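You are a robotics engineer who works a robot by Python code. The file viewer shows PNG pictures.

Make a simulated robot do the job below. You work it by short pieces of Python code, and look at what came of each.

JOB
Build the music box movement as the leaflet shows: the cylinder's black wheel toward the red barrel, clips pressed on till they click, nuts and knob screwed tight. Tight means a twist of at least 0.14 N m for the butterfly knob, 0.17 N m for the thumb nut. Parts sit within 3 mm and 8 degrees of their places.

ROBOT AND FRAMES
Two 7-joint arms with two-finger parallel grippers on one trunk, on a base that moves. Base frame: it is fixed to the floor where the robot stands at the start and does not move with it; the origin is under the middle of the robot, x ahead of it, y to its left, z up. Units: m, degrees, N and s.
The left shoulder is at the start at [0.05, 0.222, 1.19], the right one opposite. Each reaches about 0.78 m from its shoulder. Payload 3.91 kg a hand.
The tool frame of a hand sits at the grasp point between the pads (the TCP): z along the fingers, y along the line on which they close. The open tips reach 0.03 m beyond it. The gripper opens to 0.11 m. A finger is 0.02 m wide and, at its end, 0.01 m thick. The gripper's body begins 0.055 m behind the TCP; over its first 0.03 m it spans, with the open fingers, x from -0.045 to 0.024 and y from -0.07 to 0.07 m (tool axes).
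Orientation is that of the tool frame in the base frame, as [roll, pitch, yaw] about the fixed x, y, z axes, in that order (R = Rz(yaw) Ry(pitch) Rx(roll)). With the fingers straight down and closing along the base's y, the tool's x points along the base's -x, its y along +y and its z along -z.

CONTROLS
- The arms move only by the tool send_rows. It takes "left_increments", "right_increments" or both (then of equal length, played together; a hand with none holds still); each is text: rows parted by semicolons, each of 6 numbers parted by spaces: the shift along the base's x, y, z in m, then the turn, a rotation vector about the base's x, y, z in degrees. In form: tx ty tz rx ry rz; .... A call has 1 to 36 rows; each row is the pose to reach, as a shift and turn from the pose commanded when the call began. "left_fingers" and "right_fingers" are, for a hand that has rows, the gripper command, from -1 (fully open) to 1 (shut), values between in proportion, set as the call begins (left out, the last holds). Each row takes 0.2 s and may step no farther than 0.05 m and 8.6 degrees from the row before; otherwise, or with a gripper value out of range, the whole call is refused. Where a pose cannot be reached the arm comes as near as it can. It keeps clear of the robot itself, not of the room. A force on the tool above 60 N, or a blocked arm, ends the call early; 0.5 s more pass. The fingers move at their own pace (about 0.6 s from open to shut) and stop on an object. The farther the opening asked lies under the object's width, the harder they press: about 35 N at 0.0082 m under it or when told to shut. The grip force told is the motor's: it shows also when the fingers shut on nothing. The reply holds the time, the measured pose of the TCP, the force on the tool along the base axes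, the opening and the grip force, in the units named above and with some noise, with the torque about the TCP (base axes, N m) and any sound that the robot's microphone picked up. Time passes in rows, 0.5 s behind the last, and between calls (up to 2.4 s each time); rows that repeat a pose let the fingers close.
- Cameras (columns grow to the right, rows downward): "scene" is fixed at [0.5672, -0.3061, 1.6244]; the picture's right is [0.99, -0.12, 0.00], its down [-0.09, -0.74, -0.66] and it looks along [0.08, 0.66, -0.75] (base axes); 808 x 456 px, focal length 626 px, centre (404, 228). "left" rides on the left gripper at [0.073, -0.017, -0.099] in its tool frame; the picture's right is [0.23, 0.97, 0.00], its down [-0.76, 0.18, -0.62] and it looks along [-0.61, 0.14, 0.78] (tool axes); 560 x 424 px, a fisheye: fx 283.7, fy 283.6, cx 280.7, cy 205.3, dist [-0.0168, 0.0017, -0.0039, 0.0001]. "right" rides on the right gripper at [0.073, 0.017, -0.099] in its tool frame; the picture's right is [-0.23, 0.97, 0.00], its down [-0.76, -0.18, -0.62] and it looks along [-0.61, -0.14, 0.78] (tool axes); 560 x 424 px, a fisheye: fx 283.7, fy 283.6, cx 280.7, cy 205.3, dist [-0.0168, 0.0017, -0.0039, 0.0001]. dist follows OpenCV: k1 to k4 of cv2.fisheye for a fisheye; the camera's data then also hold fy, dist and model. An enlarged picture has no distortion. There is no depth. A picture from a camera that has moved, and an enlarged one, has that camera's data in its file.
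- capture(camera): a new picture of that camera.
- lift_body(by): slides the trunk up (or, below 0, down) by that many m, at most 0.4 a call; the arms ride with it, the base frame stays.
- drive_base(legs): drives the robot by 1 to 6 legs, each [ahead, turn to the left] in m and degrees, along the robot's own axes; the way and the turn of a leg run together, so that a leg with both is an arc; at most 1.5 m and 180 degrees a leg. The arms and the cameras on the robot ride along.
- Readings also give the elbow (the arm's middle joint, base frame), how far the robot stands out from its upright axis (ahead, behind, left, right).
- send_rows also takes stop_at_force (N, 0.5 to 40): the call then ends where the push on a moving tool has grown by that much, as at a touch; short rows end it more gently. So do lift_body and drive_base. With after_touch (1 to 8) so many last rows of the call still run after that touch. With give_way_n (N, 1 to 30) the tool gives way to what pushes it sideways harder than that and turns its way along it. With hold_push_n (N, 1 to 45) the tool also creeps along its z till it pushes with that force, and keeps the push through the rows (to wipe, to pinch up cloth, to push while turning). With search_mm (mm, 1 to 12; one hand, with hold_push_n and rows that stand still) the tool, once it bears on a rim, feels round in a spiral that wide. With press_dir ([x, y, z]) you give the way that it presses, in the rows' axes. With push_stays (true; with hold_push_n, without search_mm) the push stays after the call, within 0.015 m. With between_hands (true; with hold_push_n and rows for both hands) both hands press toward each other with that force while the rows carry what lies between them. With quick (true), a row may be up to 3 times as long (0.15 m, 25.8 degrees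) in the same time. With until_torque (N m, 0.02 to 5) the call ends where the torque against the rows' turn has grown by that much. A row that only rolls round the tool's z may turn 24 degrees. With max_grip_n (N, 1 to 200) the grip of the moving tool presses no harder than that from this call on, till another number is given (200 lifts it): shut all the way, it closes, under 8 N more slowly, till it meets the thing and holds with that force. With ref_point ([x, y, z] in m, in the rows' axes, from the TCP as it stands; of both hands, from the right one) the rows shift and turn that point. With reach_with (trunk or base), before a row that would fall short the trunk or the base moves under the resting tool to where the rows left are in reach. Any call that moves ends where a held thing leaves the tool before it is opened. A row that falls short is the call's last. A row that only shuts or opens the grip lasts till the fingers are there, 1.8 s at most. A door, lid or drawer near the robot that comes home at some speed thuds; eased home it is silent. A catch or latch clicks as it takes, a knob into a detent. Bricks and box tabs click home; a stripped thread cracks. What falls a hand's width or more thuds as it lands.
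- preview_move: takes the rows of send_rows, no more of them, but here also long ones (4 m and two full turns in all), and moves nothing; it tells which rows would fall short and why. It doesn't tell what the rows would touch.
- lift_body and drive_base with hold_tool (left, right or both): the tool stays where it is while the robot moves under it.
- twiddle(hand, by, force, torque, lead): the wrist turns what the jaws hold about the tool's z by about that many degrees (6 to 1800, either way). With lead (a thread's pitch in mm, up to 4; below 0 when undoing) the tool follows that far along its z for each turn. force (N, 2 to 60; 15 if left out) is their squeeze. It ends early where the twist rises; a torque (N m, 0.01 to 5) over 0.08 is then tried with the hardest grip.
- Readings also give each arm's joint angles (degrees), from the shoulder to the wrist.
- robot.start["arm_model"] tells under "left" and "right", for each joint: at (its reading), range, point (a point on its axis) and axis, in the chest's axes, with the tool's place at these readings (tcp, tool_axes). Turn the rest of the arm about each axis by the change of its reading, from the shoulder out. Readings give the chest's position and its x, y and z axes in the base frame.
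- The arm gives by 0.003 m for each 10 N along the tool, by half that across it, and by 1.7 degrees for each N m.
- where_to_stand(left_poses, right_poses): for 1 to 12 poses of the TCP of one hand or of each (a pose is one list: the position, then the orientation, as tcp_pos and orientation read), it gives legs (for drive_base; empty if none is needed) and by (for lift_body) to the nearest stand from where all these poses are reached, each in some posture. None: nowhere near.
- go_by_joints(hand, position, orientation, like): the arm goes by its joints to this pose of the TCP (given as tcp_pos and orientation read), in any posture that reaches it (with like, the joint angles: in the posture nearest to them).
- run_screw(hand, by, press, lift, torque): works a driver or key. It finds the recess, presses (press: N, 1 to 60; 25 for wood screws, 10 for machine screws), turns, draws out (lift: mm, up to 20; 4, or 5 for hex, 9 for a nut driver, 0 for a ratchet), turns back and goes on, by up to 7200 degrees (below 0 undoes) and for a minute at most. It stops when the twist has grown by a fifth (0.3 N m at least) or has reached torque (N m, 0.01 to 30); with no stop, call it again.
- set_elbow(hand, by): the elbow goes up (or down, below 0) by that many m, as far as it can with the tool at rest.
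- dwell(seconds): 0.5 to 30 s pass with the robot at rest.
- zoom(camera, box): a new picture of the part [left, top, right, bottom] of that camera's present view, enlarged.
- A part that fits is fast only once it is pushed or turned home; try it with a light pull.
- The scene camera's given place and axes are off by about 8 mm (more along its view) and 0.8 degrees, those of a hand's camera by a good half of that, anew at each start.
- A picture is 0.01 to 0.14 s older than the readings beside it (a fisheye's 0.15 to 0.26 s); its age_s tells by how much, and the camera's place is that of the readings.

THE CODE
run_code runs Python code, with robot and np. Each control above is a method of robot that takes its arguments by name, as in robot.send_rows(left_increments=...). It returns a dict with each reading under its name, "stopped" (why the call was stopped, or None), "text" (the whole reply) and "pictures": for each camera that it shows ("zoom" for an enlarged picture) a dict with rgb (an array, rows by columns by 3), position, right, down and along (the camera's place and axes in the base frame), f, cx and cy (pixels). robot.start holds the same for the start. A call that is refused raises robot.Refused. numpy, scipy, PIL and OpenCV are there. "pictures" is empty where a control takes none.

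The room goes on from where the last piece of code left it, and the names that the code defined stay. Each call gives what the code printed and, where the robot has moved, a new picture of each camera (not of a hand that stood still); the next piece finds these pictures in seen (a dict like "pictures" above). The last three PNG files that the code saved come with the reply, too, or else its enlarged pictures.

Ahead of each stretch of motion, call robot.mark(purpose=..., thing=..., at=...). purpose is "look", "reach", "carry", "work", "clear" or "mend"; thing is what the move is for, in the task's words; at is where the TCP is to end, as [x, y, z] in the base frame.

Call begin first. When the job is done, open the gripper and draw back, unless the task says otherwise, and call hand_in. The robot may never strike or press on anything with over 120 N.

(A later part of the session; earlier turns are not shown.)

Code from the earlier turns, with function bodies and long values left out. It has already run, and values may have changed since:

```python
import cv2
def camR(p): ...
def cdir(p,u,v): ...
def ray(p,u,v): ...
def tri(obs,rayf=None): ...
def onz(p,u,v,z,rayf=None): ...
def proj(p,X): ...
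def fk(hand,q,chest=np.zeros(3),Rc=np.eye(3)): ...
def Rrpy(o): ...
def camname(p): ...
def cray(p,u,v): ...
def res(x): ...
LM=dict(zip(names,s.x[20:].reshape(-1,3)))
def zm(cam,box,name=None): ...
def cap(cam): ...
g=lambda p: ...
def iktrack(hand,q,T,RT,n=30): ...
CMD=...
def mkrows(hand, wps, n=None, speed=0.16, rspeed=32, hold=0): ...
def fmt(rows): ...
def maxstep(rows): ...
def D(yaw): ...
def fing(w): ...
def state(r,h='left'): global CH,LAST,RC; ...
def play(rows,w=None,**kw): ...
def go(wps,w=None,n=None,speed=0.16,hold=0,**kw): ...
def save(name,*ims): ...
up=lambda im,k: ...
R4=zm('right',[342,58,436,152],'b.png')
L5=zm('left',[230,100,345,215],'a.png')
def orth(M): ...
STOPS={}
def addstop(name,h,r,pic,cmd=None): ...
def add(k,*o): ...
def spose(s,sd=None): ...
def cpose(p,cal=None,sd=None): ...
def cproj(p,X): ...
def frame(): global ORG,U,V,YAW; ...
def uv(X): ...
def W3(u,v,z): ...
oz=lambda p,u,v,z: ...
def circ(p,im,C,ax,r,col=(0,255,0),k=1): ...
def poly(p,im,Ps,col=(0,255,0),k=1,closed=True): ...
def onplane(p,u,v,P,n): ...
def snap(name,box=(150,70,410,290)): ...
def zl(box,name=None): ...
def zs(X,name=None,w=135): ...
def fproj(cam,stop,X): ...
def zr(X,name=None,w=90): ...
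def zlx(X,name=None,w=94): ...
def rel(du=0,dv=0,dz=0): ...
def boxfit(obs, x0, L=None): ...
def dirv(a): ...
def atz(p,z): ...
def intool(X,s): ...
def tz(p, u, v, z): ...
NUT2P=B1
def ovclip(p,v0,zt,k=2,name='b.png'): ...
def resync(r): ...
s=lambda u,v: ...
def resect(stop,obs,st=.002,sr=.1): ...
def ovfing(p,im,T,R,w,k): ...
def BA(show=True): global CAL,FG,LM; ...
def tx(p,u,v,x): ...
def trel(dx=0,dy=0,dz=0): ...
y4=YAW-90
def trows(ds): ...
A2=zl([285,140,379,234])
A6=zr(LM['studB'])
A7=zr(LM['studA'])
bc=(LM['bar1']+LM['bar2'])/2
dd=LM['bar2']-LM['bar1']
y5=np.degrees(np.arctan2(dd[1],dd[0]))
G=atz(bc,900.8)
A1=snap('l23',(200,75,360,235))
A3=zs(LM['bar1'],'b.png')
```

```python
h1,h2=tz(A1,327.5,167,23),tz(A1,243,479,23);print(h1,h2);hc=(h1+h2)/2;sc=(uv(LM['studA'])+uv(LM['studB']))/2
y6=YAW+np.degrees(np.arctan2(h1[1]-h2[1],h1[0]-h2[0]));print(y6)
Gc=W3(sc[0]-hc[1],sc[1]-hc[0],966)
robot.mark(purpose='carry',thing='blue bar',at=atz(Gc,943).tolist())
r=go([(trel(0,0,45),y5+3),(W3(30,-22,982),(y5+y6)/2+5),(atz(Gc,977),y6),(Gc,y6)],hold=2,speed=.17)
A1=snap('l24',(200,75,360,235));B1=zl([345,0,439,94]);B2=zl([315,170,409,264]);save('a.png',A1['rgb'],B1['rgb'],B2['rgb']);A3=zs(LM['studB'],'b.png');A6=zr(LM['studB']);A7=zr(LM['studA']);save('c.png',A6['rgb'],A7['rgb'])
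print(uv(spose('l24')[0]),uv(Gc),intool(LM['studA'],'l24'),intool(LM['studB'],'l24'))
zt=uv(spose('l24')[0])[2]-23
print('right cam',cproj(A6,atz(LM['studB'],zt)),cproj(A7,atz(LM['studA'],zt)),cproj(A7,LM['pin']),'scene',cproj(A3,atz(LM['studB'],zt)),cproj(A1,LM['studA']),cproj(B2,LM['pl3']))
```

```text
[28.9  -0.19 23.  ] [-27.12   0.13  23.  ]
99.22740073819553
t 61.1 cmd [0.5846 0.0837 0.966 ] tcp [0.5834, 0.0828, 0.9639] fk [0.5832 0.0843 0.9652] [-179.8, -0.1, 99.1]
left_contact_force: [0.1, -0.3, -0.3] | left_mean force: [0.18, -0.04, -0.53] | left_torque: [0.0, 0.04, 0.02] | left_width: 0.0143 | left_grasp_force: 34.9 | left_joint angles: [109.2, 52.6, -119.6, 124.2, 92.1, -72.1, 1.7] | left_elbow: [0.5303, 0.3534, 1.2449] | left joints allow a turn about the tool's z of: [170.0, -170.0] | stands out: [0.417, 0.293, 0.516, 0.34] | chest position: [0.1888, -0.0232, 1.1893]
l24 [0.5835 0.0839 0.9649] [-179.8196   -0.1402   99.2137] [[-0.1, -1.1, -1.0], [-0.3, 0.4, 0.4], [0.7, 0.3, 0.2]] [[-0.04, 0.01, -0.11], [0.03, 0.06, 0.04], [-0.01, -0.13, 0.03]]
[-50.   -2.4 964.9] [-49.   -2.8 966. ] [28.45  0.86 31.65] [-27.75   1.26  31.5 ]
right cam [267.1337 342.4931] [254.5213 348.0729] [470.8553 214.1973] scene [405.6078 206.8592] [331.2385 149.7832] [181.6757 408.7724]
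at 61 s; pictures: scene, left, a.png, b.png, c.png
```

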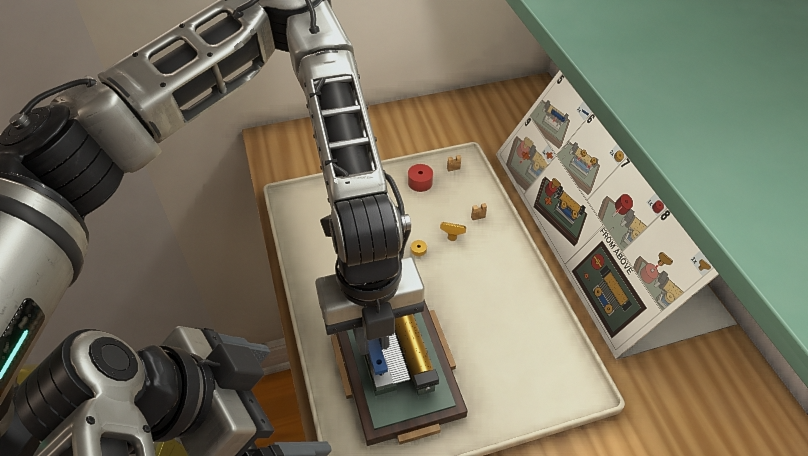

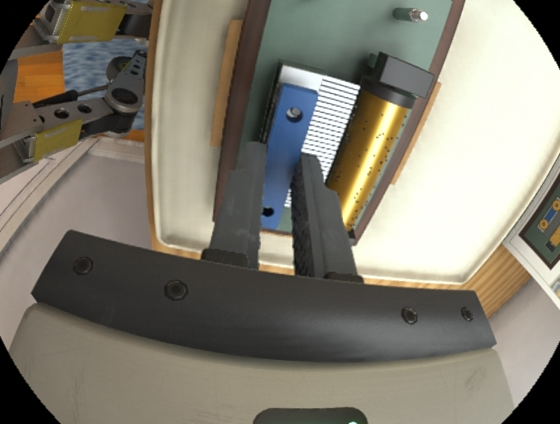

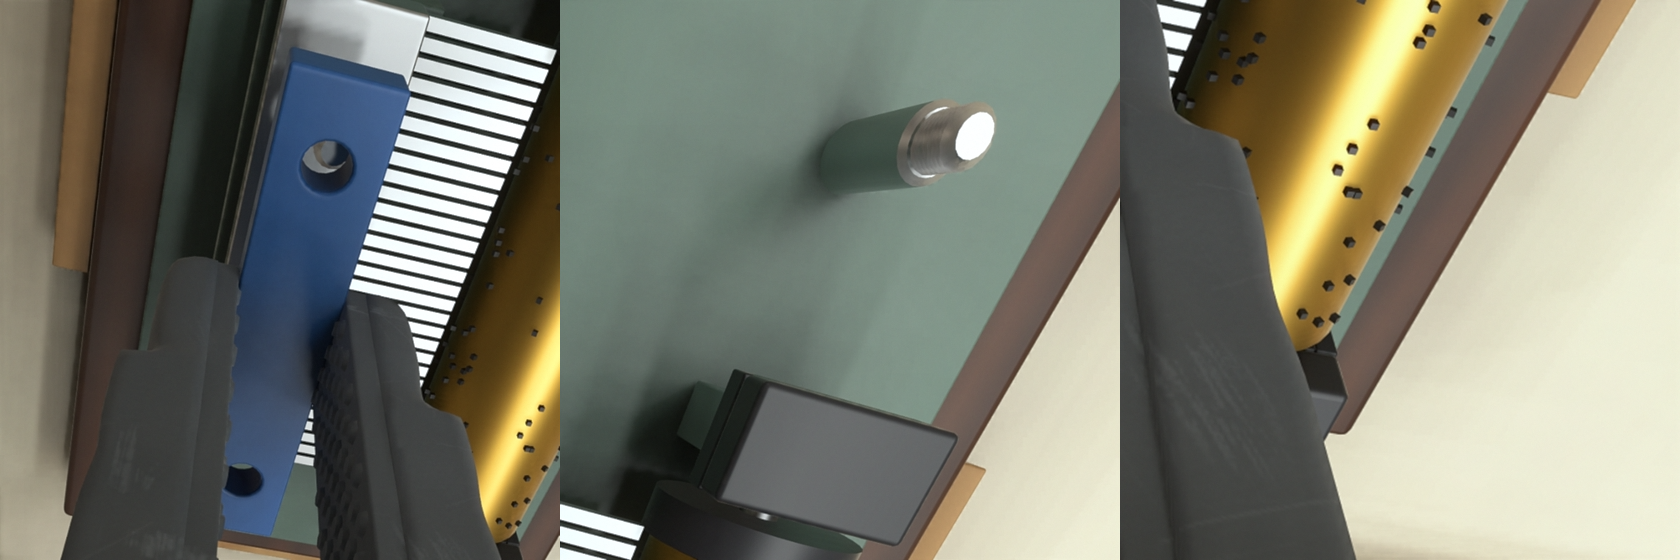

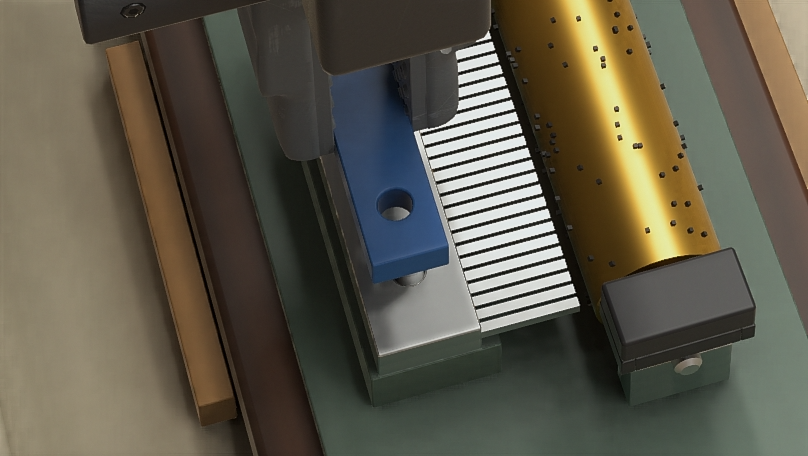

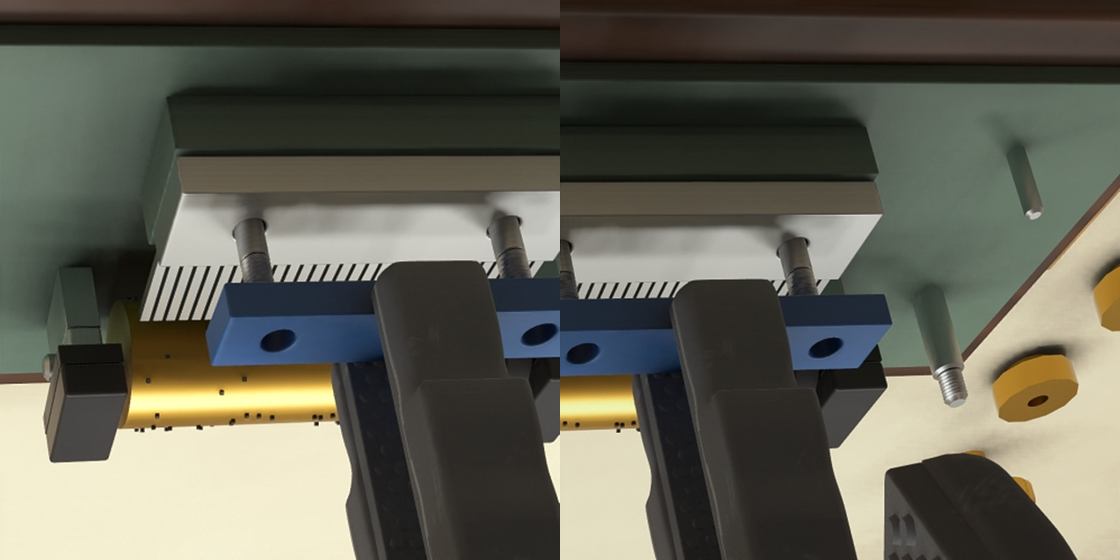

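```python
print(cproj(B1,LM['arbor']),cproj(A7,LM['arbor']))
resect('l24',[(B1,416,136,'arbor')],st=.001,sr=.05)
print(intool(LM['studA'],'l24'),intool(LM['studB'],'l24'))
E,e=tri([(A3,395,204.5),(A6,278.5-3.5,340.5-1)],cray);print(uv(E),e,uv(LM['studB']))
E,e=tri([(A1,327.5,167),(A7,266-3.5,348-1)],cray);print(uv(E),e,uv(LM['studA']))
```

```text
[416.149  130.8851] [394.0558 402.5776]
resect [-0.3  0.3 -0.   0.   0.   0. ] res [-0. -0.] tcp [-50.2  -2.  964.8]
[28.07  1.1  31.61] [-28.13   1.49  31.45]
[-51.  -29.2 942.6] [np.float64(0.1), np.float64(0.1)] [-49.  -30.  933.3]
[-50.4  27.3 942.6] [np.float64(0.0), np.float64(0.0)] [-49.1  26.2 933.3]
at 61 s; pictures: none, as the robot has not moved
```

```python
def urows(ds,yaw=0):
    p0=CMD['left'][0];return np.array([np.r_[rel(*d)-p0,0,0,yaw] for d in ds])
r=play(urows([(1.6,-.9,-z) for z in (0.3,1.5,4,8,12,16,20,23,24,24)],.45),stop_at_force=5)
A1=snap('l25',(200,75,360,235));A6=zr(LM['studB']);save('c.png',A1['rgb'],A6['rgb'])
print(uv(spose('l25')[0]))
```

```text
STOPPED stopped in row 7 (left hand): the force on the tool changed by as much as was asked; the commanded pose now lies on the row's line, as far along as the tool got
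t 63.1 cmd [0.5853 0.0828 0.9529] tcp [0.5848, 0.0825, 0.9531] fk [0.5858 0.0831 0.9528] [-179.8, -0.1, 99.6]
left_contact_force: [0.4, -0.3, -0.9] | left_torque: [0.02, 0.02, 0.0] | left_width: 0.0143 | left_grasp_force: 35.0 | left_joint angles: [107.2, 52.0, -120.0, 123.3, 90.2, -70.8, 2.3] | left_elbow: [0.5318, 0.3506, 1.2371] | left joints allow a turn about the tool's z of: [170.0, -170.0] | stands out: [0.42, 0.293, 0.514, 0.34] | chest position: [0.1889, -0.0232, 1.1893] | stopped in row 7 (left hand): the force on the tool changed by as much as was asked; the commanded pose now lies on the row's line, as far along as the tool got
l25 [0.5852 0.0828 0.953 ] [-179.8316   -0.1126   99.6428] [[-0.4, -0.3, 0.1], [0.5, 0.3, -0.2], [-0.6, -0.3, 0.2]] [[-0.02, 0.03, -0.04], [-0.01, -0.02, -0.03], [0.04, 0.02, 0.11]]
[-48.5  -3.8 953. ]
at 63 s; pictures: scene, left, c.png
```

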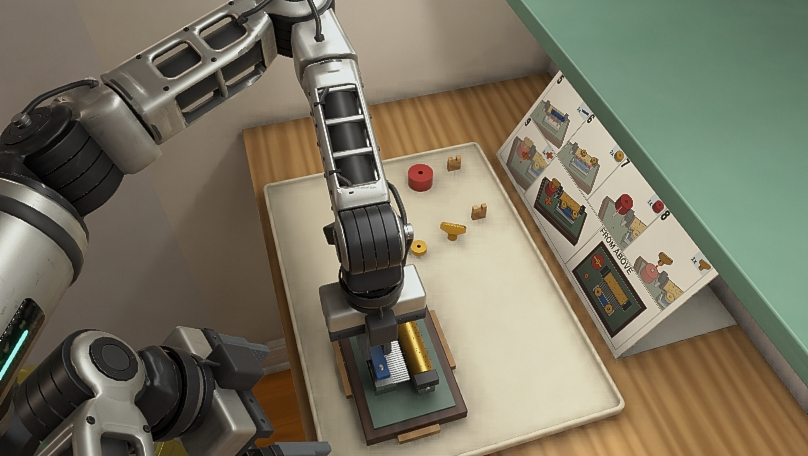

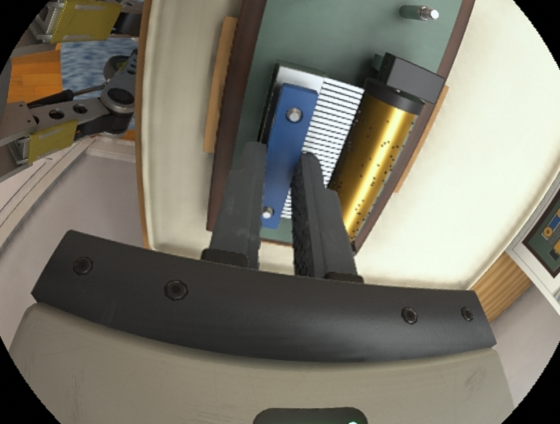

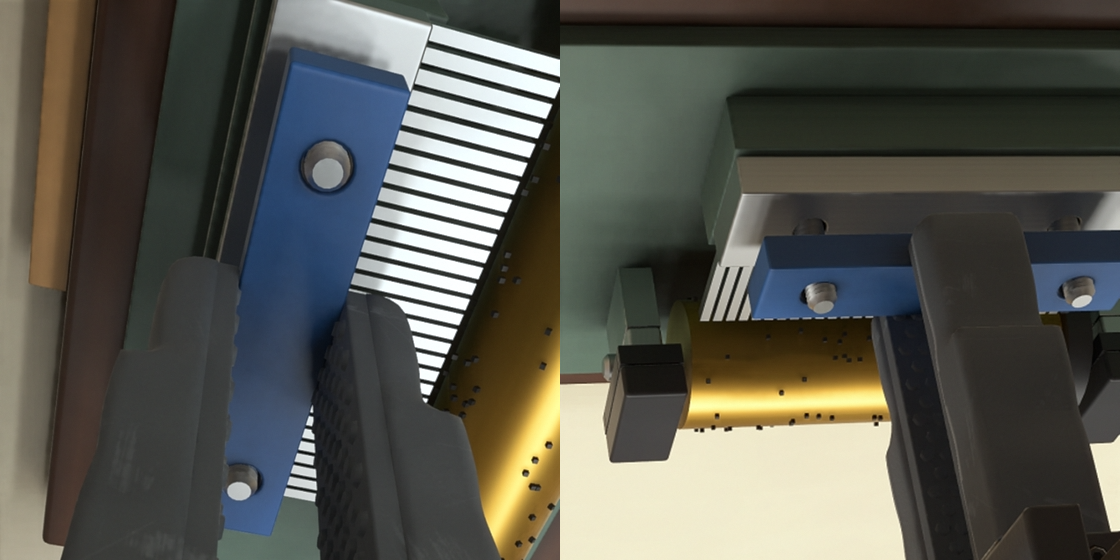

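```python
for z in (19.2,19.7,20.2): print(z,tz(A1,328,173,z),tz(A1,238,491,z))
sA,sB=tz(A1,328,173,19.7),tz(A1,238,491,19.7);print(h1,h2)
```

```text
19.2 [29.46 -0.44 19.2 ] [-26.78  -0.68  19.2 ]
19.7 [29.29 -0.36 19.7 ] [-27.2   -0.61  19.7 ]
20.2 [29.11 -0.29 20.2 ] [-27.63  -0.54  20.2 ]
[28.9  -0.19 23.  ] [-27.12   0.13  23.  ]
at 63 s; pictures: none, as the robot has not moved
```

```python
r=play(urows([(-.5,.4,-z) for z in (0,2,5,8,10,11.5,11.5)],-.5),stop_at_force=6)
A1=snap('l26',(200,75,360,235));A6=zr(LM['studB']);save('c.png',A1['rgb'],A6['rgb'])
print(uv(spose('l26')[0]))
```

```text
STOPPED stopped in row 5 (left hand): the force on the tool changed by as much as was asked; the commanded pose now lies on the row's line, as far along as the tool got
t 64.7 cmd [0.5845 0.0831 0.9459] tcp [0.5839, 0.0829, 0.9464] fk [0.5851 0.0834 0.9455] [-180.0, -0.3, 99.2]
left_contact_force: [0.1, 0.6, 0.2] | left_torque: [0.01, -0.01, 0.0] | left_width: 0.0143 | left_grasp_force: 35.3 | left_joint angles: [106.1, 51.8, -120.3, 123.1, 89.1, -70.2, 2.3] | left_elbow: [0.5334, 0.3468, 1.2338] | left joints allow a turn about the tool's z of: [170.0, -170.0] | stands out: [0.419, 0.293, 0.514, 0.34] | chest position: [0.1888, -0.0232, 1.1893] | stopped in row 5 (left hand): the force on the tool changed by as much as was asked; the commanded pose now lies on the row's line, as far along as the tool got
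l26 [0.5846 0.0832 0.946 ] [-179.8512   -0.2317   99.2558] [[-0.7, -0.3, 0.4], [0.6, 0.2, -0.5], [-0.5, -0.2, 0.5]] [[0.09, -0.14, -0.06], [-0.03, 0.04, 0.03], [-0.02, 0.05, -0.0]]
[-49.1  -3.3 946. ]
at 65 s; pictures: scene, left, c.png
```

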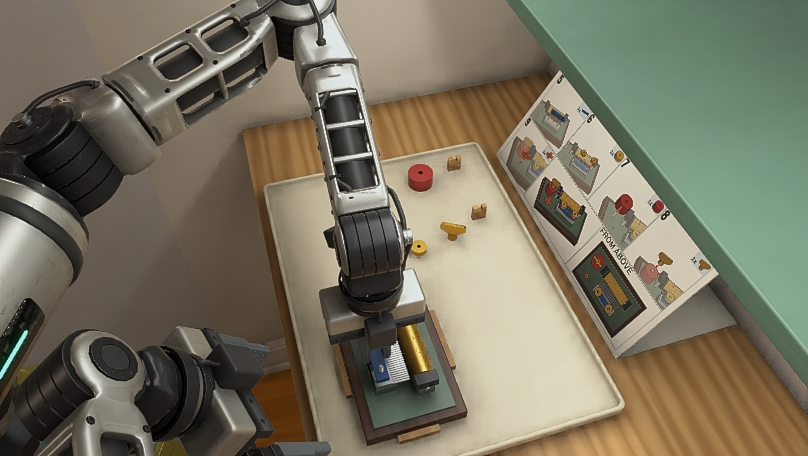

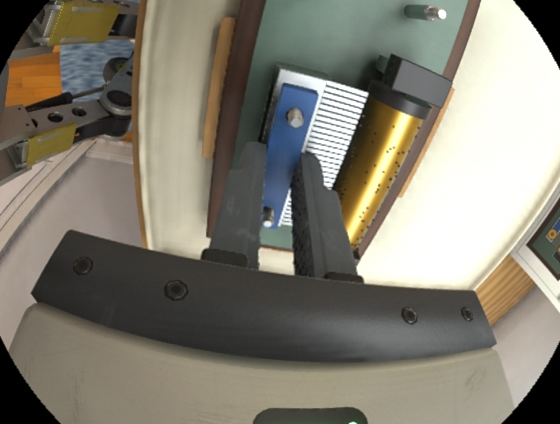

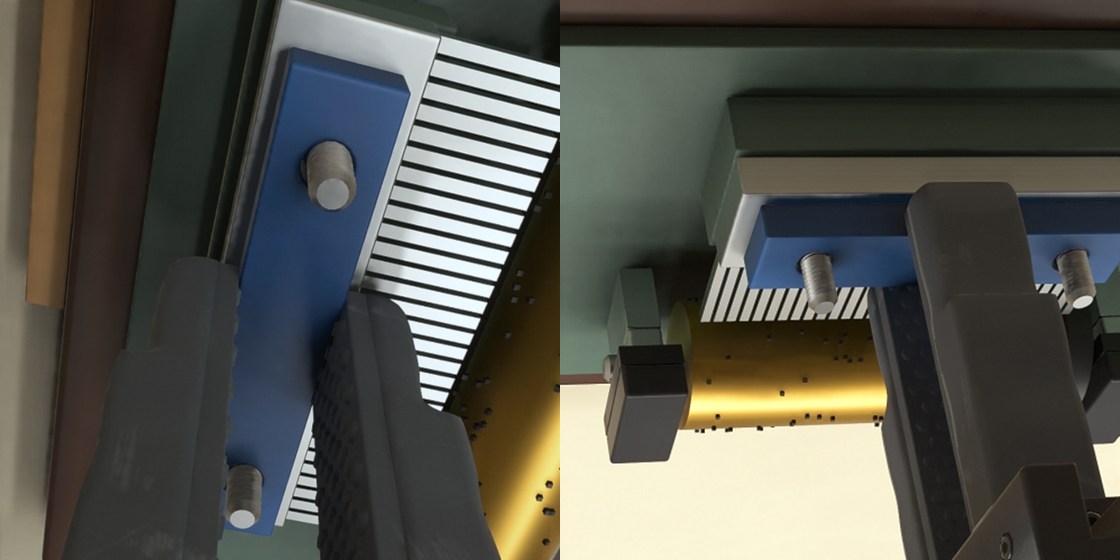

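```python
def rp(u,v): return (A6,u-3.5,v-1)
print('block top',uv(tri([(A3,371,377),rp(175,150)],cray)[0]),'comb top',uv(tri([(A3,379,355),rp(183,193)],cray)[0]),'comb bot',uv(tri([(A3,379,373),rp(178,157)],cray)[0]))
print('bar',[uv(onplane(*rp(u,v),W3(-49-7.4,0,0),U)) for u,v in [(202,205),(207,237)]])
Z=zr(W3(-58,-40,912),w=45);Z2=zs(W3(-49,-42,915),w=70);save('a.png',cv2.convertScaleAbs(Z['rgb'],alpha=1.6));save('b.png',cv2.convertScaleAbs(Z2['rgb'],alpha=1.6))
```

```text
block top [-61.9 -46.9 906.2] comb top [-59.8 -46.4 914.6] comb bot [-60.  -46.2 906.1]
bar [array([-56.4, -41.7, 914.6]), array([-56.4, -41.9, 922.2])]
at 65 s; pictures: a.png, b.png
```

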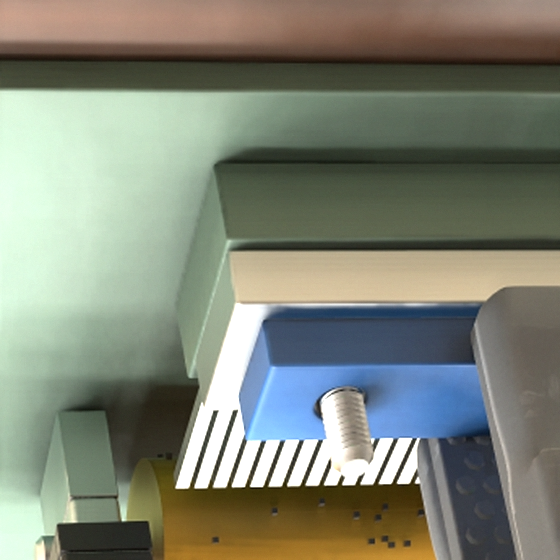

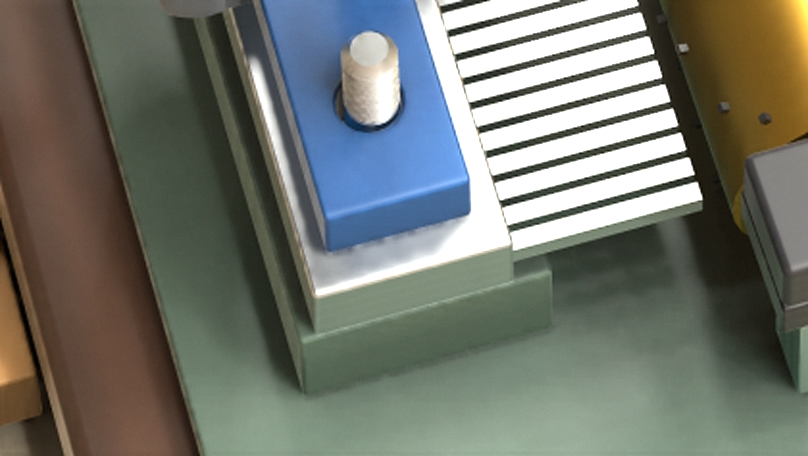

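```python
def gon(p,pts,c):
    P=np.array([oz(p,u,v,c[2]) for u,v in pts]);m=P.mean(0);a=np.arctan2(*(P-m)[:,1::-1].T)
    ph=np.degrees(np.angle(np.exp(12j*a).mean()))/12;print(uv(m),np.linalg.norm(P-m,axis=1).mean(),'vertex at',ph,abs(np.exp(12j*a).mean()));return ph
ph2=gon(NUT2P,[(231,149),(314,149),(378,199),(405,281),(391,367),(341,438),(271,476),(201,476),(140,438),(107,368),(111,281),(155,199)],LM['nut2'])
im=up(L5['rgb'][30:200,60:230],5);save('a.png',im)
hsv=cv2.cvtColor(L5['rgb'],cv2.COLOR_RGB2HSV);m=((hsv[...,2]>235)&(hsv[...,1]>70)).astype(np.uint8);m[200:]=0;m[:,230:]=0
cn=max(cv2.findContours(m,cv2.RETR_EXTERNAL,cv2.CHAIN_APPROX_NONE)[0],key=len)[:,0]
P=np.array([oz(L5,u+.5,v+.5,LM['nut1'][2]) for u,v in cn]);c=P.mean(0);a=np.arctan2(P[:,1]-c[1],P[:,0]-c[0]);rr=np.linalg.norm(P-c,axis=1)
ph1=np.degrees(np.angle(((rr-rr.mean())*np.exp(12j*a)).mean()))/12;print(uv(c),rr.mean(),ph1)
Z=zr(LM['nut1'],'b.png',w=45)
```

```text
[ 65.5 173.  883.3] 0.012542603645015396 vertex at -5.181813172497984 0.9991737323044909
[ 16.5 176.8 883.3] 0.010979348223451268 14.055094457273904
at 65 s; pictures: a.png, b.png
```

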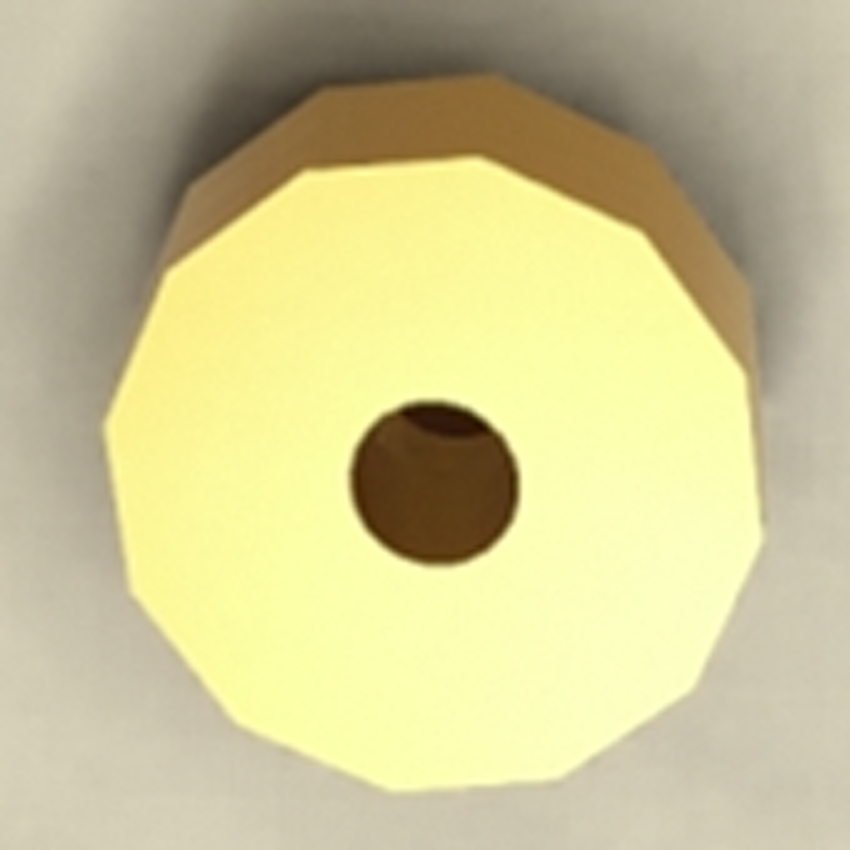

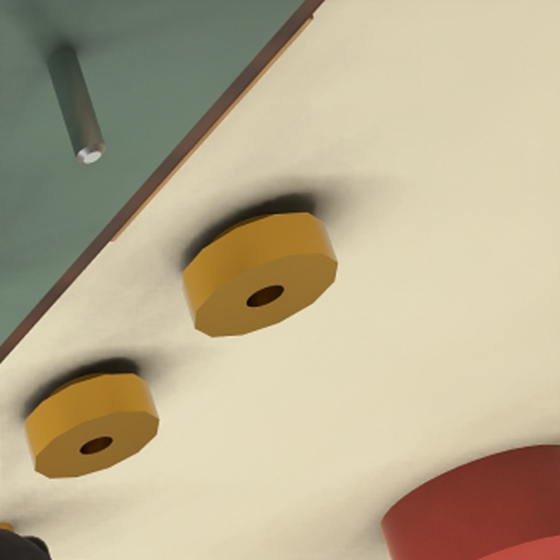

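```python
ph1=gon(L5,[(60+u/5,30+v/5) for u,v in [(305,171),(481,156),(642,232),(745,372),(763,540),(695,688),(560,778),(392,793),(238,724),(131,592),(104,428),(168,270)]],LM['nut1'])
y7=ph1+15+30*round((120-ph1-15)/30);print(y7)
robot.mark(purpose='clear',thing='blue bar',at=rel(0,0,25).tolist())
r=play(np.zeros((1,6)),w=0.036)
G=atz(LM['nut1'],901.7)
robot.mark(purpose='reach',thing='first thumb nut',at=G.tolist())
r=go([(rel(0,0,25),YAW),(W3(-20,90,978),(YAW+y7)/2),(atz(G-V*.003,958),y7),(G,y7)],hold=2,speed=.17)
A1=snap('l27',(215,100,345,230));save('a.png',A1['rgb']);A3=zs(LM['nut1'],'b.png');print(uv(spose('l27')[0]),uv(G),intool(LM['nut1'],'l27'),cproj(A1,LM['nut1']))
```

```text
[ 16.9 176.5 883.3] 0.012577867752118119 vertex at -1.679543816969974 0.9991242460213794
133.32045618303002
t 65.2 cmd [0.5845 0.0831 0.9459] tcp [0.5841, 0.0816, 0.9458] fk [0.5851 0.0819 0.9459] [-180.0, -0.3, 99.2]
left_contact_force: [-0.6, -0.2, 0.1] | left_mean force: [0.17, 0.45, 0.04] | left_torque: [-0.01, -0.02, 0.03] | left_width: 0.0356 | left_grasp_force: 0.0 | left_joint angles: [106.1, 51.6, -120.2, 123.1, 89.1, -70.1, 2.4] | left_elbow: [0.535, 0.3469, 1.2349] | left joints allow a turn about the tool's z of: [170.0, -170.0] | stands out: [0.419, 0.293, 0.513, 0.34] | chest position: [0.1888, -0.0232, 1.1893]
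t 67.9 cmd [0.6197 0.2715 0.9017] tcp [0.6191, 0.2711, 0.9017] fk [0.6196 0.2717 0.9014] [179.8, 0.1, 133.6]
left_contact_force: [0.3, 0.5, -0.6] | left_mean force: [-0.07, -0.36, -0.26] | left_torque: [0.02, -0.02, -0.01] | left_width: 0.0356 | left_grasp_force: 0.1 | left_joint angles: [101.9, 83.1, -122.5, 113.7, 82.6, -70.5, -0.8] | left_elbow: [0.4136, 0.4522, 1.1894] | left joints allow a turn about the tool's z of: [170.0, -170.0] | stands out: [0.406, 0.293, 0.578, 0.34] | chest position: [0.1888, -0.0232, 1.1894]
l27 [0.619  0.2715 0.9017] [179.8558   0.0537 133.5195] [[0.1, -0.4, -0.0], [0.7, 0.2, -0.3], [-1.4, 0.0, 0.7]] [[0.0, -0.07, 0.08], [0.0, 0.02, -0.02], [-0.01, 0.03, -0.03]]
[ 16.1 176.7 901.7] [ 16.7 176.6 901.7] [-0.43  0.44 18.44] [281.0144 335.7993]
at 68 s; pictures: scene, left, a.png, b.png
```

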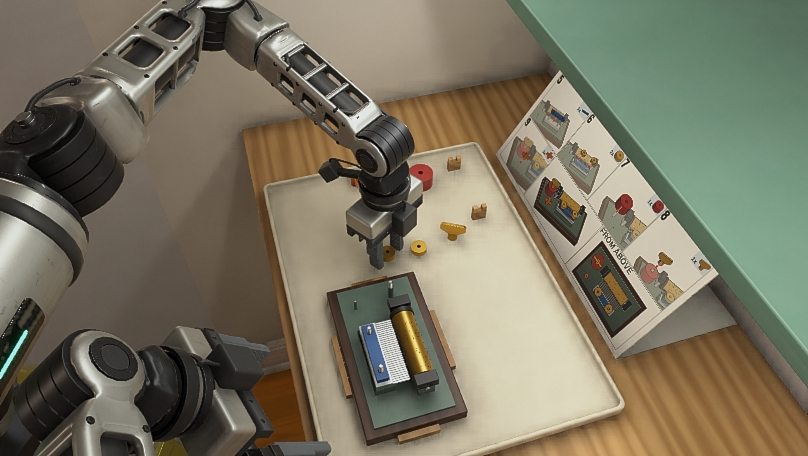

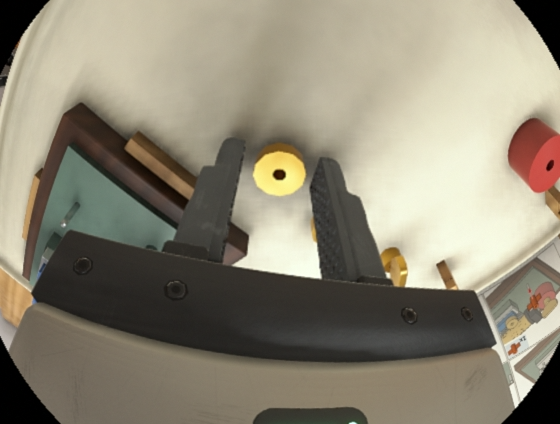

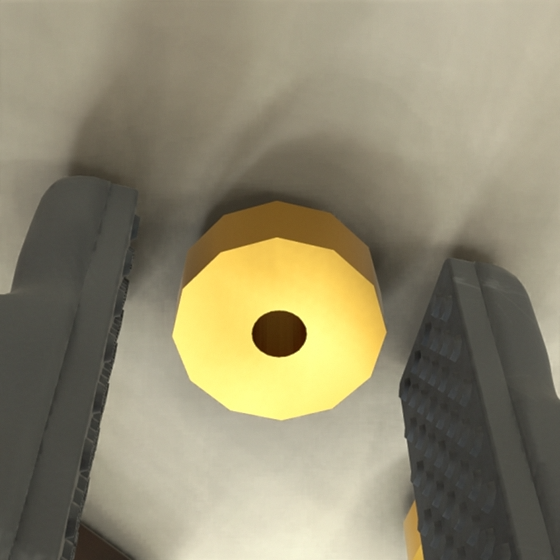

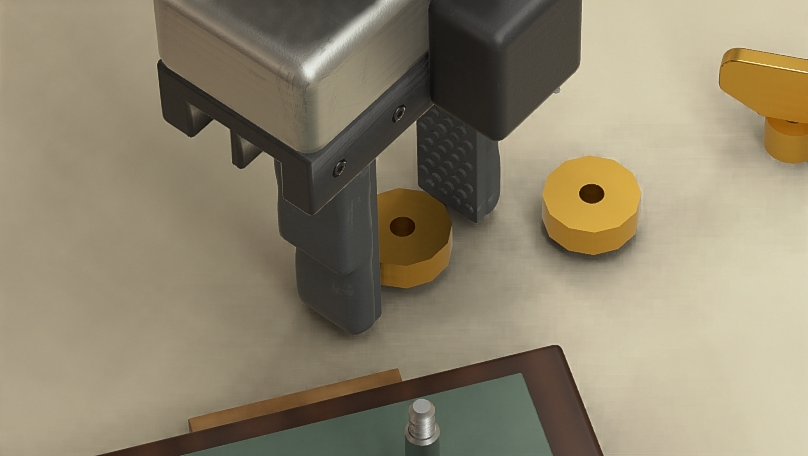

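```python
add('nut1',(A1,279.3,333.7))
r=play(np.zeros((1,6)),w=0)
Gc=atz(LM['studA']+dirv(y7)*.0003,967.5)
robot.mark(purpose='carry',thing='first thumb nut',at=atz(Gc,962).tolist())
r=go([(trel(0,0,50),y7),(W3(-15,100,982),y7),(atz(Gc,978),y7),(Gc,y7)],hold=2,speed=.17)
def views(name,X,box=(215,100,345,230)):
    global A1,A3,A6
    A1=snap(name,box);A3=zs(X,'b.png');A6=zr(X);save('a.png',A1['rgb'],A6['rgb']);print('tcp',uv(spose(name)[0]),'target in tool',intool(X,name))
views('l28',LM['studA']);B1=zlx(LM['pin']);B2=zlx(LM['arbor']);save('c.png',B1['rgb'],B2['rgb'])
zt=uv(spose('l28')[0])[2]-18.4;X=atz(LM['studA'],zt)
print(cproj(A1,X),cproj(A3,X),cproj(A6,X),cproj(A6,LM['pin']),cproj(B1,LM['pin']),cproj(B2,LM['arbor']))
```

```text
t 68.5 cmd [0.6197 0.2715 0.9017] tcp [0.6196, 0.2699, 0.9023] fk [0.6204 0.2714 0.9021] [180.0, 0.3, 133.5]
left_contact_force: [0.2, -0.6, -0.1] | left_mean force: [0.08, 0.29, 0.11] | left_torque: [-0.01, 0.03, -0.02] | left_width: 0.0234 | left_grasp_force: 34.9 | left_joint angles: [102.0, 83.2, -122.4, 113.6, 82.9, -70.4, -1.1] | left_elbow: [0.4136, 0.4522, 1.1894] | left joints allow a turn about the tool's z of: [170.0, -170.0] | stands out: [0.406, 0.293, 0.578, 0.34] | chest position: [0.1889, -0.0232, 1.1893]
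t 70.8 cmd [0.5795 0.1124 0.9675] tcp [0.5794, 0.1103, 0.9676] fk [0.5792 0.1126 0.9669] [180.0, 0.3, 133.5]
left_contact_force: [0.3, -0.3, -0.6] | left_mean force: [0.59, -0.11, -0.33] | left_torque: [-0.05, 0.0, -0.01] | left_width: 0.0234 | left_grasp_force: 34.6 | left_joint angles: [105.2, 60.6, -114.4, 127.1, 89.2, -76.5, 32.7] | left_elbow: [0.5022, 0.3811, 1.2251] | left joints allow a turn about the tool's z of: [200.0, -140.0] | stands out: [0.406, 0.293, 0.539, 0.34] | chest position: [0.1886, -0.022, 1.1888]
l28 [0.5791 0.1116 0.9673] [-179.9609    0.2542  133.4994] [[0.3, -1.3, 0.3], [0.1, 1.0, -0.4], [-0.5, -0.8, 0.5]] [[-0.01, -0.06, 0.0], [0.0, 0.03, -0.04], [-0.0, 0.0, 0.07]]
tcp [-49.8  25.7 967.3] target in tool [ 0.17  0.88 34.05]
[285.6791 332.898 ] [398.8244 186.9956] [261.2876 375.138 ] [470.8553 214.1973] [245.5837 325.0642] [234.4924 309.6137]
at 71 s; pictures: scene, left, b.png, a.png, c.png
```

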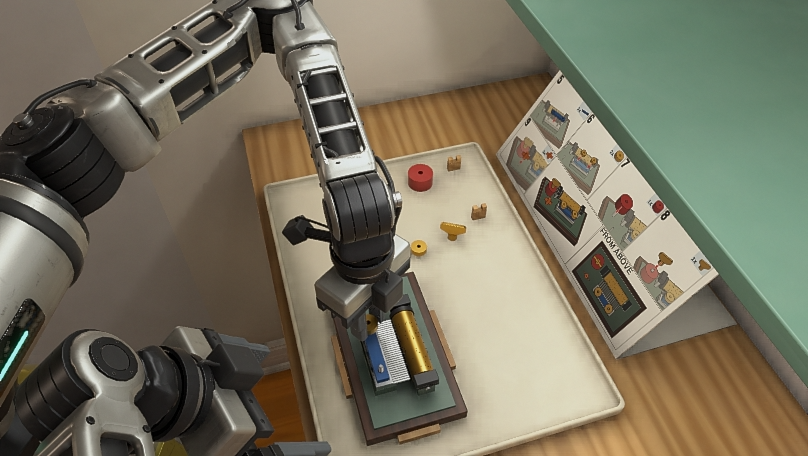

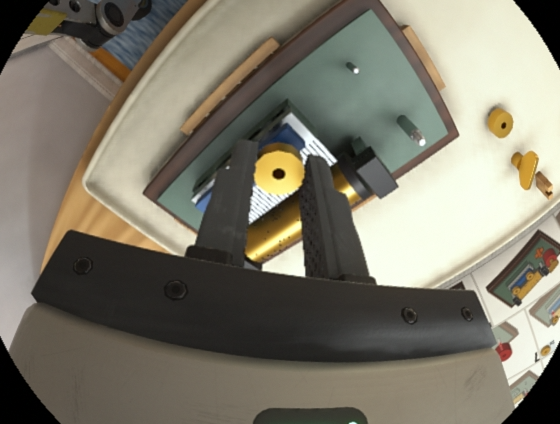

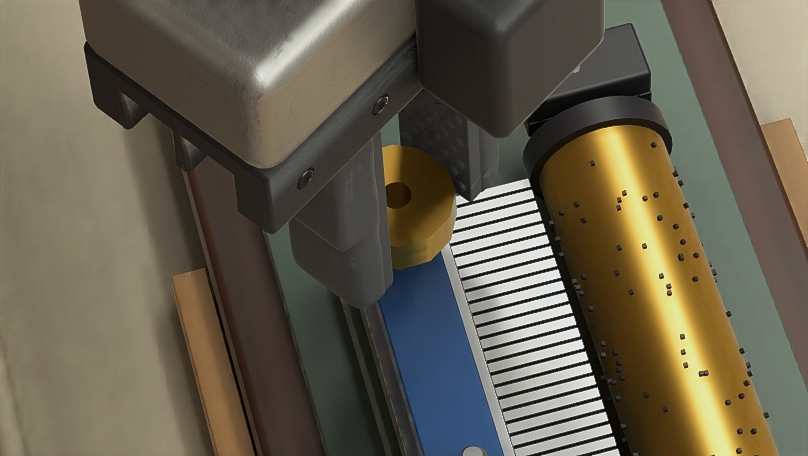

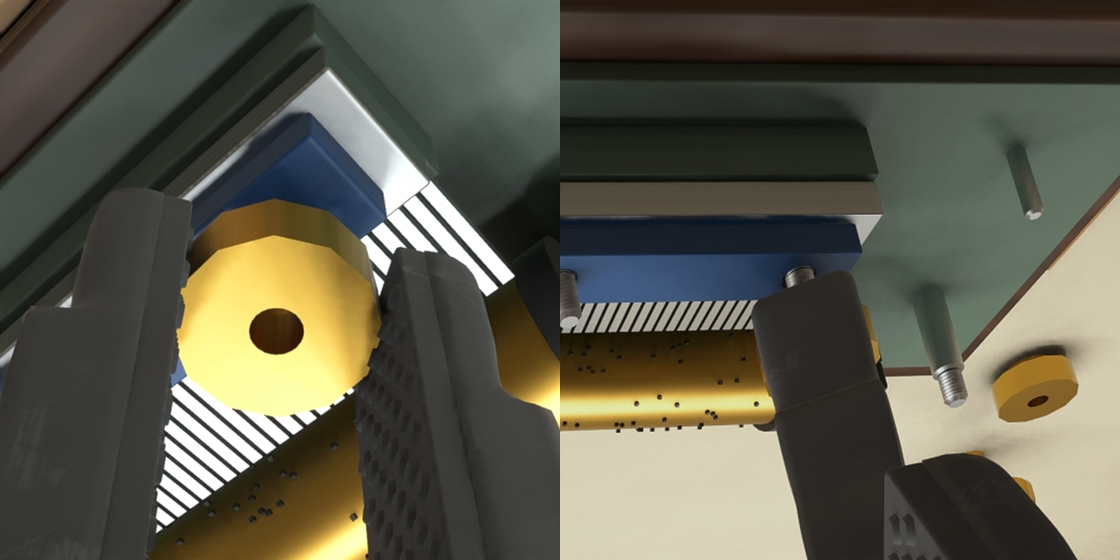

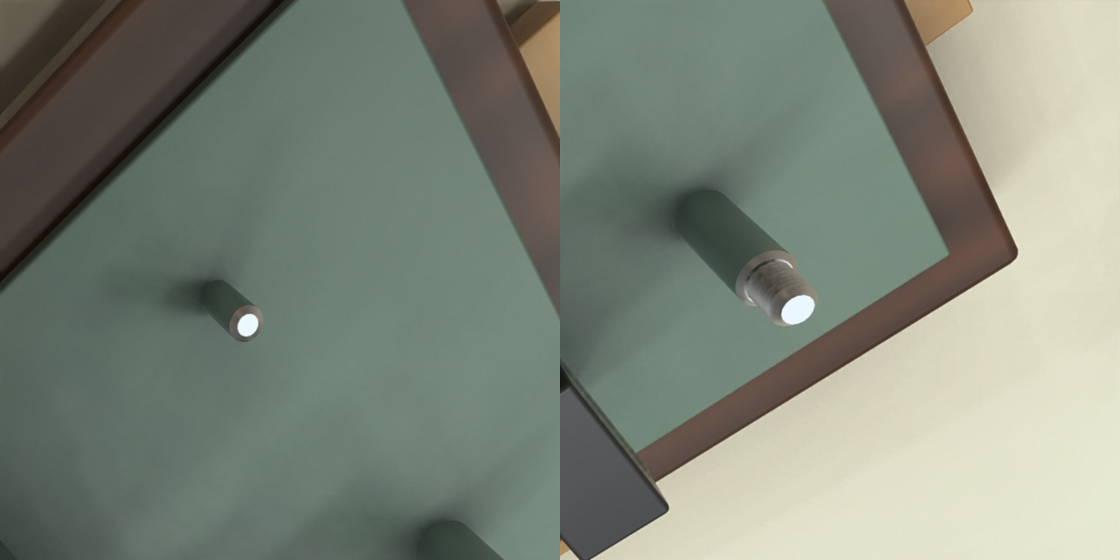

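```python
add('pin',(B1,247.7,325));add('arbor',(B2,238,309.5));add('pl2',(B2,389.5,254));BA(False)
print(uv(spose('l28')[0]),intool(LM['studA'],'l28'),tz(A1,276.3,331.3,18.6))
E,e=tri([(A1,276.3,331.3),(A3,396,196)],cray);print(uv(E),e,intool(E,'l28'),uv(LM['studA']))
# thread pitch from the picture
g=cv2.cvtColor(R4['rgb'],cv2.COLOR_RGB2GRAY).astype(np.float32)
o=cpose(R4)[0];n=o-LM['studA'];n[2]=0;n/=np.linalg.norm(n)
zz=np.linspace(922.5,931.5,180);P=cproj(R4,np.array([atz(LM['studA']+n*.003,z) for z in zz]))-.5
pr=cv2.remap(g,P[None,:,0].astype(np.float32),P[None,:,1].astype(np.float32),cv2.INTER_CUBIC)[0];pr-=np.polyval(np.polyfit(zz-927,pr,3),zz-927)
print([(round(p,2),int(abs((pr*np.exp(2j*np.pi*zz/p)).sum()))) for p in np.arange(.8,2.1,.1)])
```

```text
cost 51.37911143276459 195 [('arbor', 'r1', array([1. , 1.5]))]
{'scene': array([  0.2,   5.3,  -1.5, -15.1,   8.6,   2. ]), 'left': array([-0.3,  0.4,  5.4,  3.2,  6.7, -6.5]), 'right': array([ 2.2, -2.6,  1. ,  3.1, -2.3, -7.9])} [0.0097 0.001  0.0271] 99.54736756281157
[-49.9  25.5 967.1] [ 0.25  1.09 33.86] [-0.04 -0.22 18.6 ]
[-49.9  24.9 947.9] [np.float64(0.18), np.float64(0.18)] [-0.37 -0.3  19.25] [-49.1  26.2 933.3]
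[(np.float64(0.8), 214), (np.float64(0.9), 266), (np.float64(1.0), 1052), (np.float64(1.1), 295), (np.float64(1.2), 216), (np.float64(1.3), 163), (np.float64(1.4), 286), (np.float64(1.5), 234), (np.float64(1.6), 274), (np.float64(1.7), 216), (np.float64(1.8), 111), (np.float64(1.9), 167), (np.float64(2.0), 245)]
at 71 s; pictures: none, as the robot has not moved
```

```python
r=play(urows([(.8,1.0,-z) for z in (0.5,1.5,3,4.5,6,7.5,9)]),stop_at_force=3)
views('l29',LM['studA'])
zt=uv(spose('l29')[0])[2]-19;X=atz(LM['studA'],zt);print(cproj(A1,X),cproj(A3,X))
```

```text
STOPPED stopped in row 7 (left hand): the force on the tool changed by as much as was asked; the commanded pose now lies on the row's line, as far along as the tool got
t 73.0 cmd [0.5797 0.1125 0.9576] tcp [0.5795, 0.1111, 0.9567] fk [0.5799 0.1138 0.9585] [180.0, 0.2, 133.5]
left_contact_force: [0.9, 0.8, 0.7] | left_torque: [-0.03, 0.01, 0.0] | left_width: 0.0234 | left_grasp_force: 35.1 | left_joint angles: [104.0, 60.6, -114.9, 126.8, 87.8, -75.6, 32.7] | left_elbow: [0.5038, 0.3834, 1.2169] | left joints allow a turn about the tool's z of: [200.0, -140.0] | stands out: [0.406, 0.293, 0.539, 0.34] | chest position: [0.1886, -0.022, 1.1888] | stopped in row 7 (left hand): the force on the tool changed by as much as was asked; the commanded pose now lies on the row's line, as far along as the tool got
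l29 [0.5798 0.1129 0.958 ] [-179.9774    0.2465  133.4939] [[-0.3, -1.8, -1.3], [0.1, 1.0, 0.5], [0.1, -0.2, 0.4]] [[0.05, 0.02, 0.01], [0.01, -0.0, -0.01], [-0.07, -0.01, 0.02]]
tcp [-48.9  26.8 958. ] target in tool [-0.28 -0.5  24.74]
[273.5286 330.8293] [400.6122 212.1646]
at 73 s; pictures: scene, left, b.png, a.png
```

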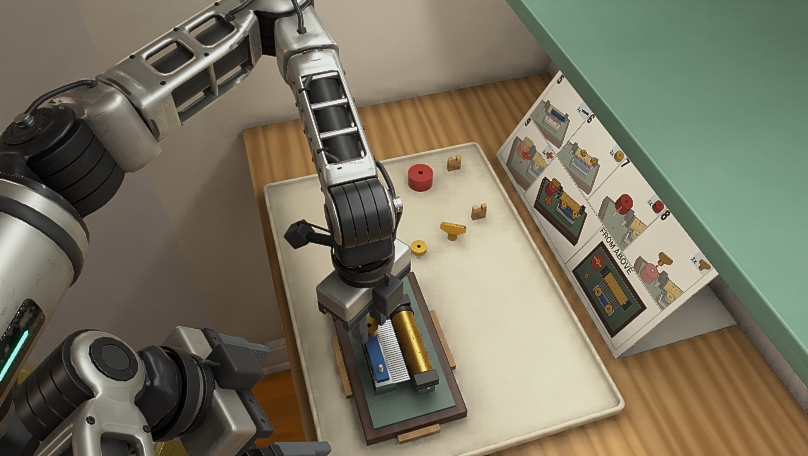

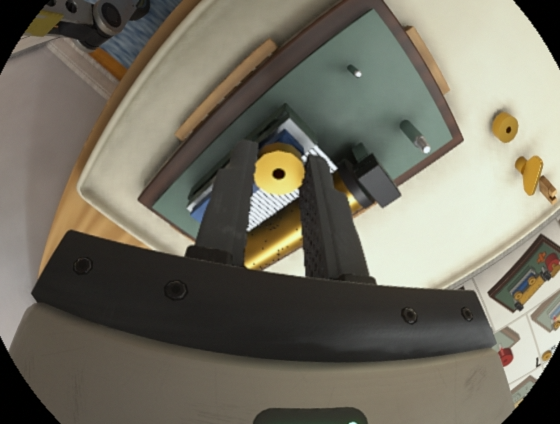

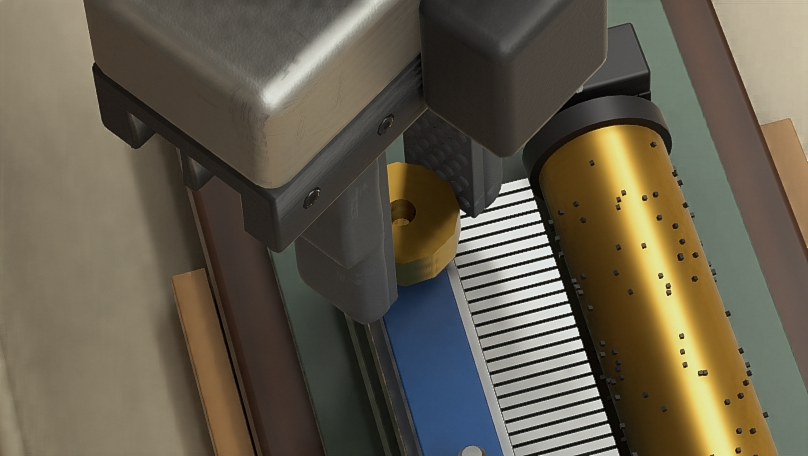

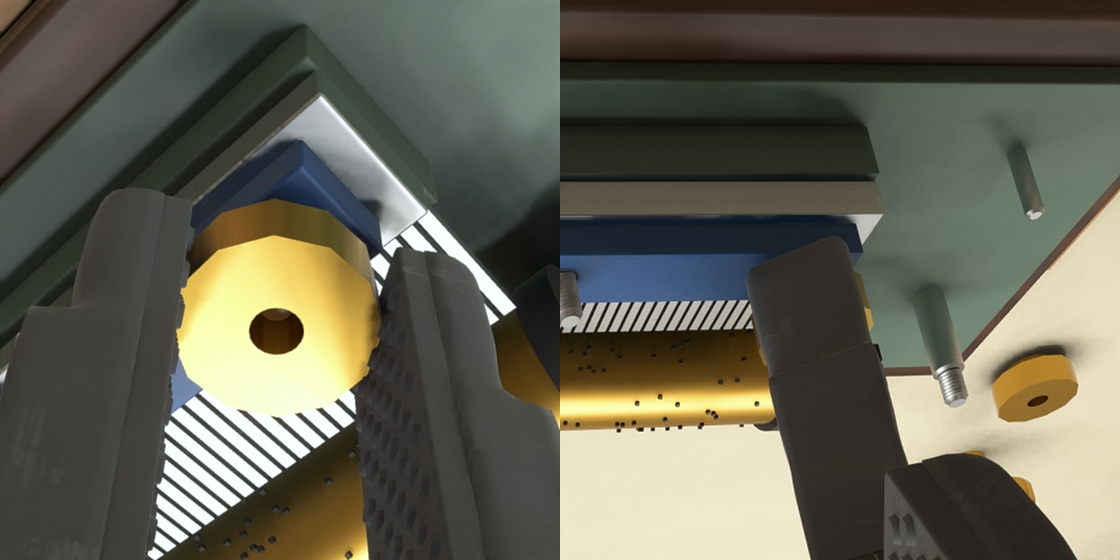

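```python
robot.mark(purpose='work',thing='first thumb nut',at=atz(LM['studA'],953).tolist())
def spin(total,step=23.5,hold=0):
    n=int(np.ceil(abs(total)/step));a=np.linspace(0,total,n+1)[1:];a=np.r_[a,[total]*hold]
    return np.array([[0,0,0,0,0,-x] for x in a])
r=play(spin(188),hold_push_n=4,until_torque=0.15)
views('l30',LM['studA'])
```

```text
t 75.3 cmd [0.5797 0.1125 0.9576] tcp [0.5798, 0.1108, 0.9562] fk [0.5803 0.1136 0.9577] [179.9, 0.2, -54.6]
left_contact_force: [-0.8, -2.4, 3.6] | left_torque: [0.05, 0.04, 0.04] | left_width: 0.0234 | left_grasp_force: 34.8 | left_joint angles: [98.0, 61.4, -108.2, 126.4, 86.5, -78.9, -155.7] | left_elbow: [0.5066, 0.3854, 1.2064] | left joints allow a turn about the tool's z of: [10.0, -320.0] | stands out: [0.439, 0.293, 0.539, 0.341] | chest position: [0.1883, -0.0224, 1.1889]
l30 [0.5804 0.1127 0.9574] [179.9861   0.1719 -54.643 ] [[-0.6, -1.9, -1.2], [-0.0, 0.9, 0.3], [0.6, 0.0, 0.6]] [[-0.03, 0.09, 0.04], [0.02, -0.04, -0.01], [-0.01, -0.01, -0.03]]
tcp [-48.4  26.5 957.4] target in tool [ 0.07  0.8  24.12]
at 75 s; pictures: scene, left, b.png, a.png
```

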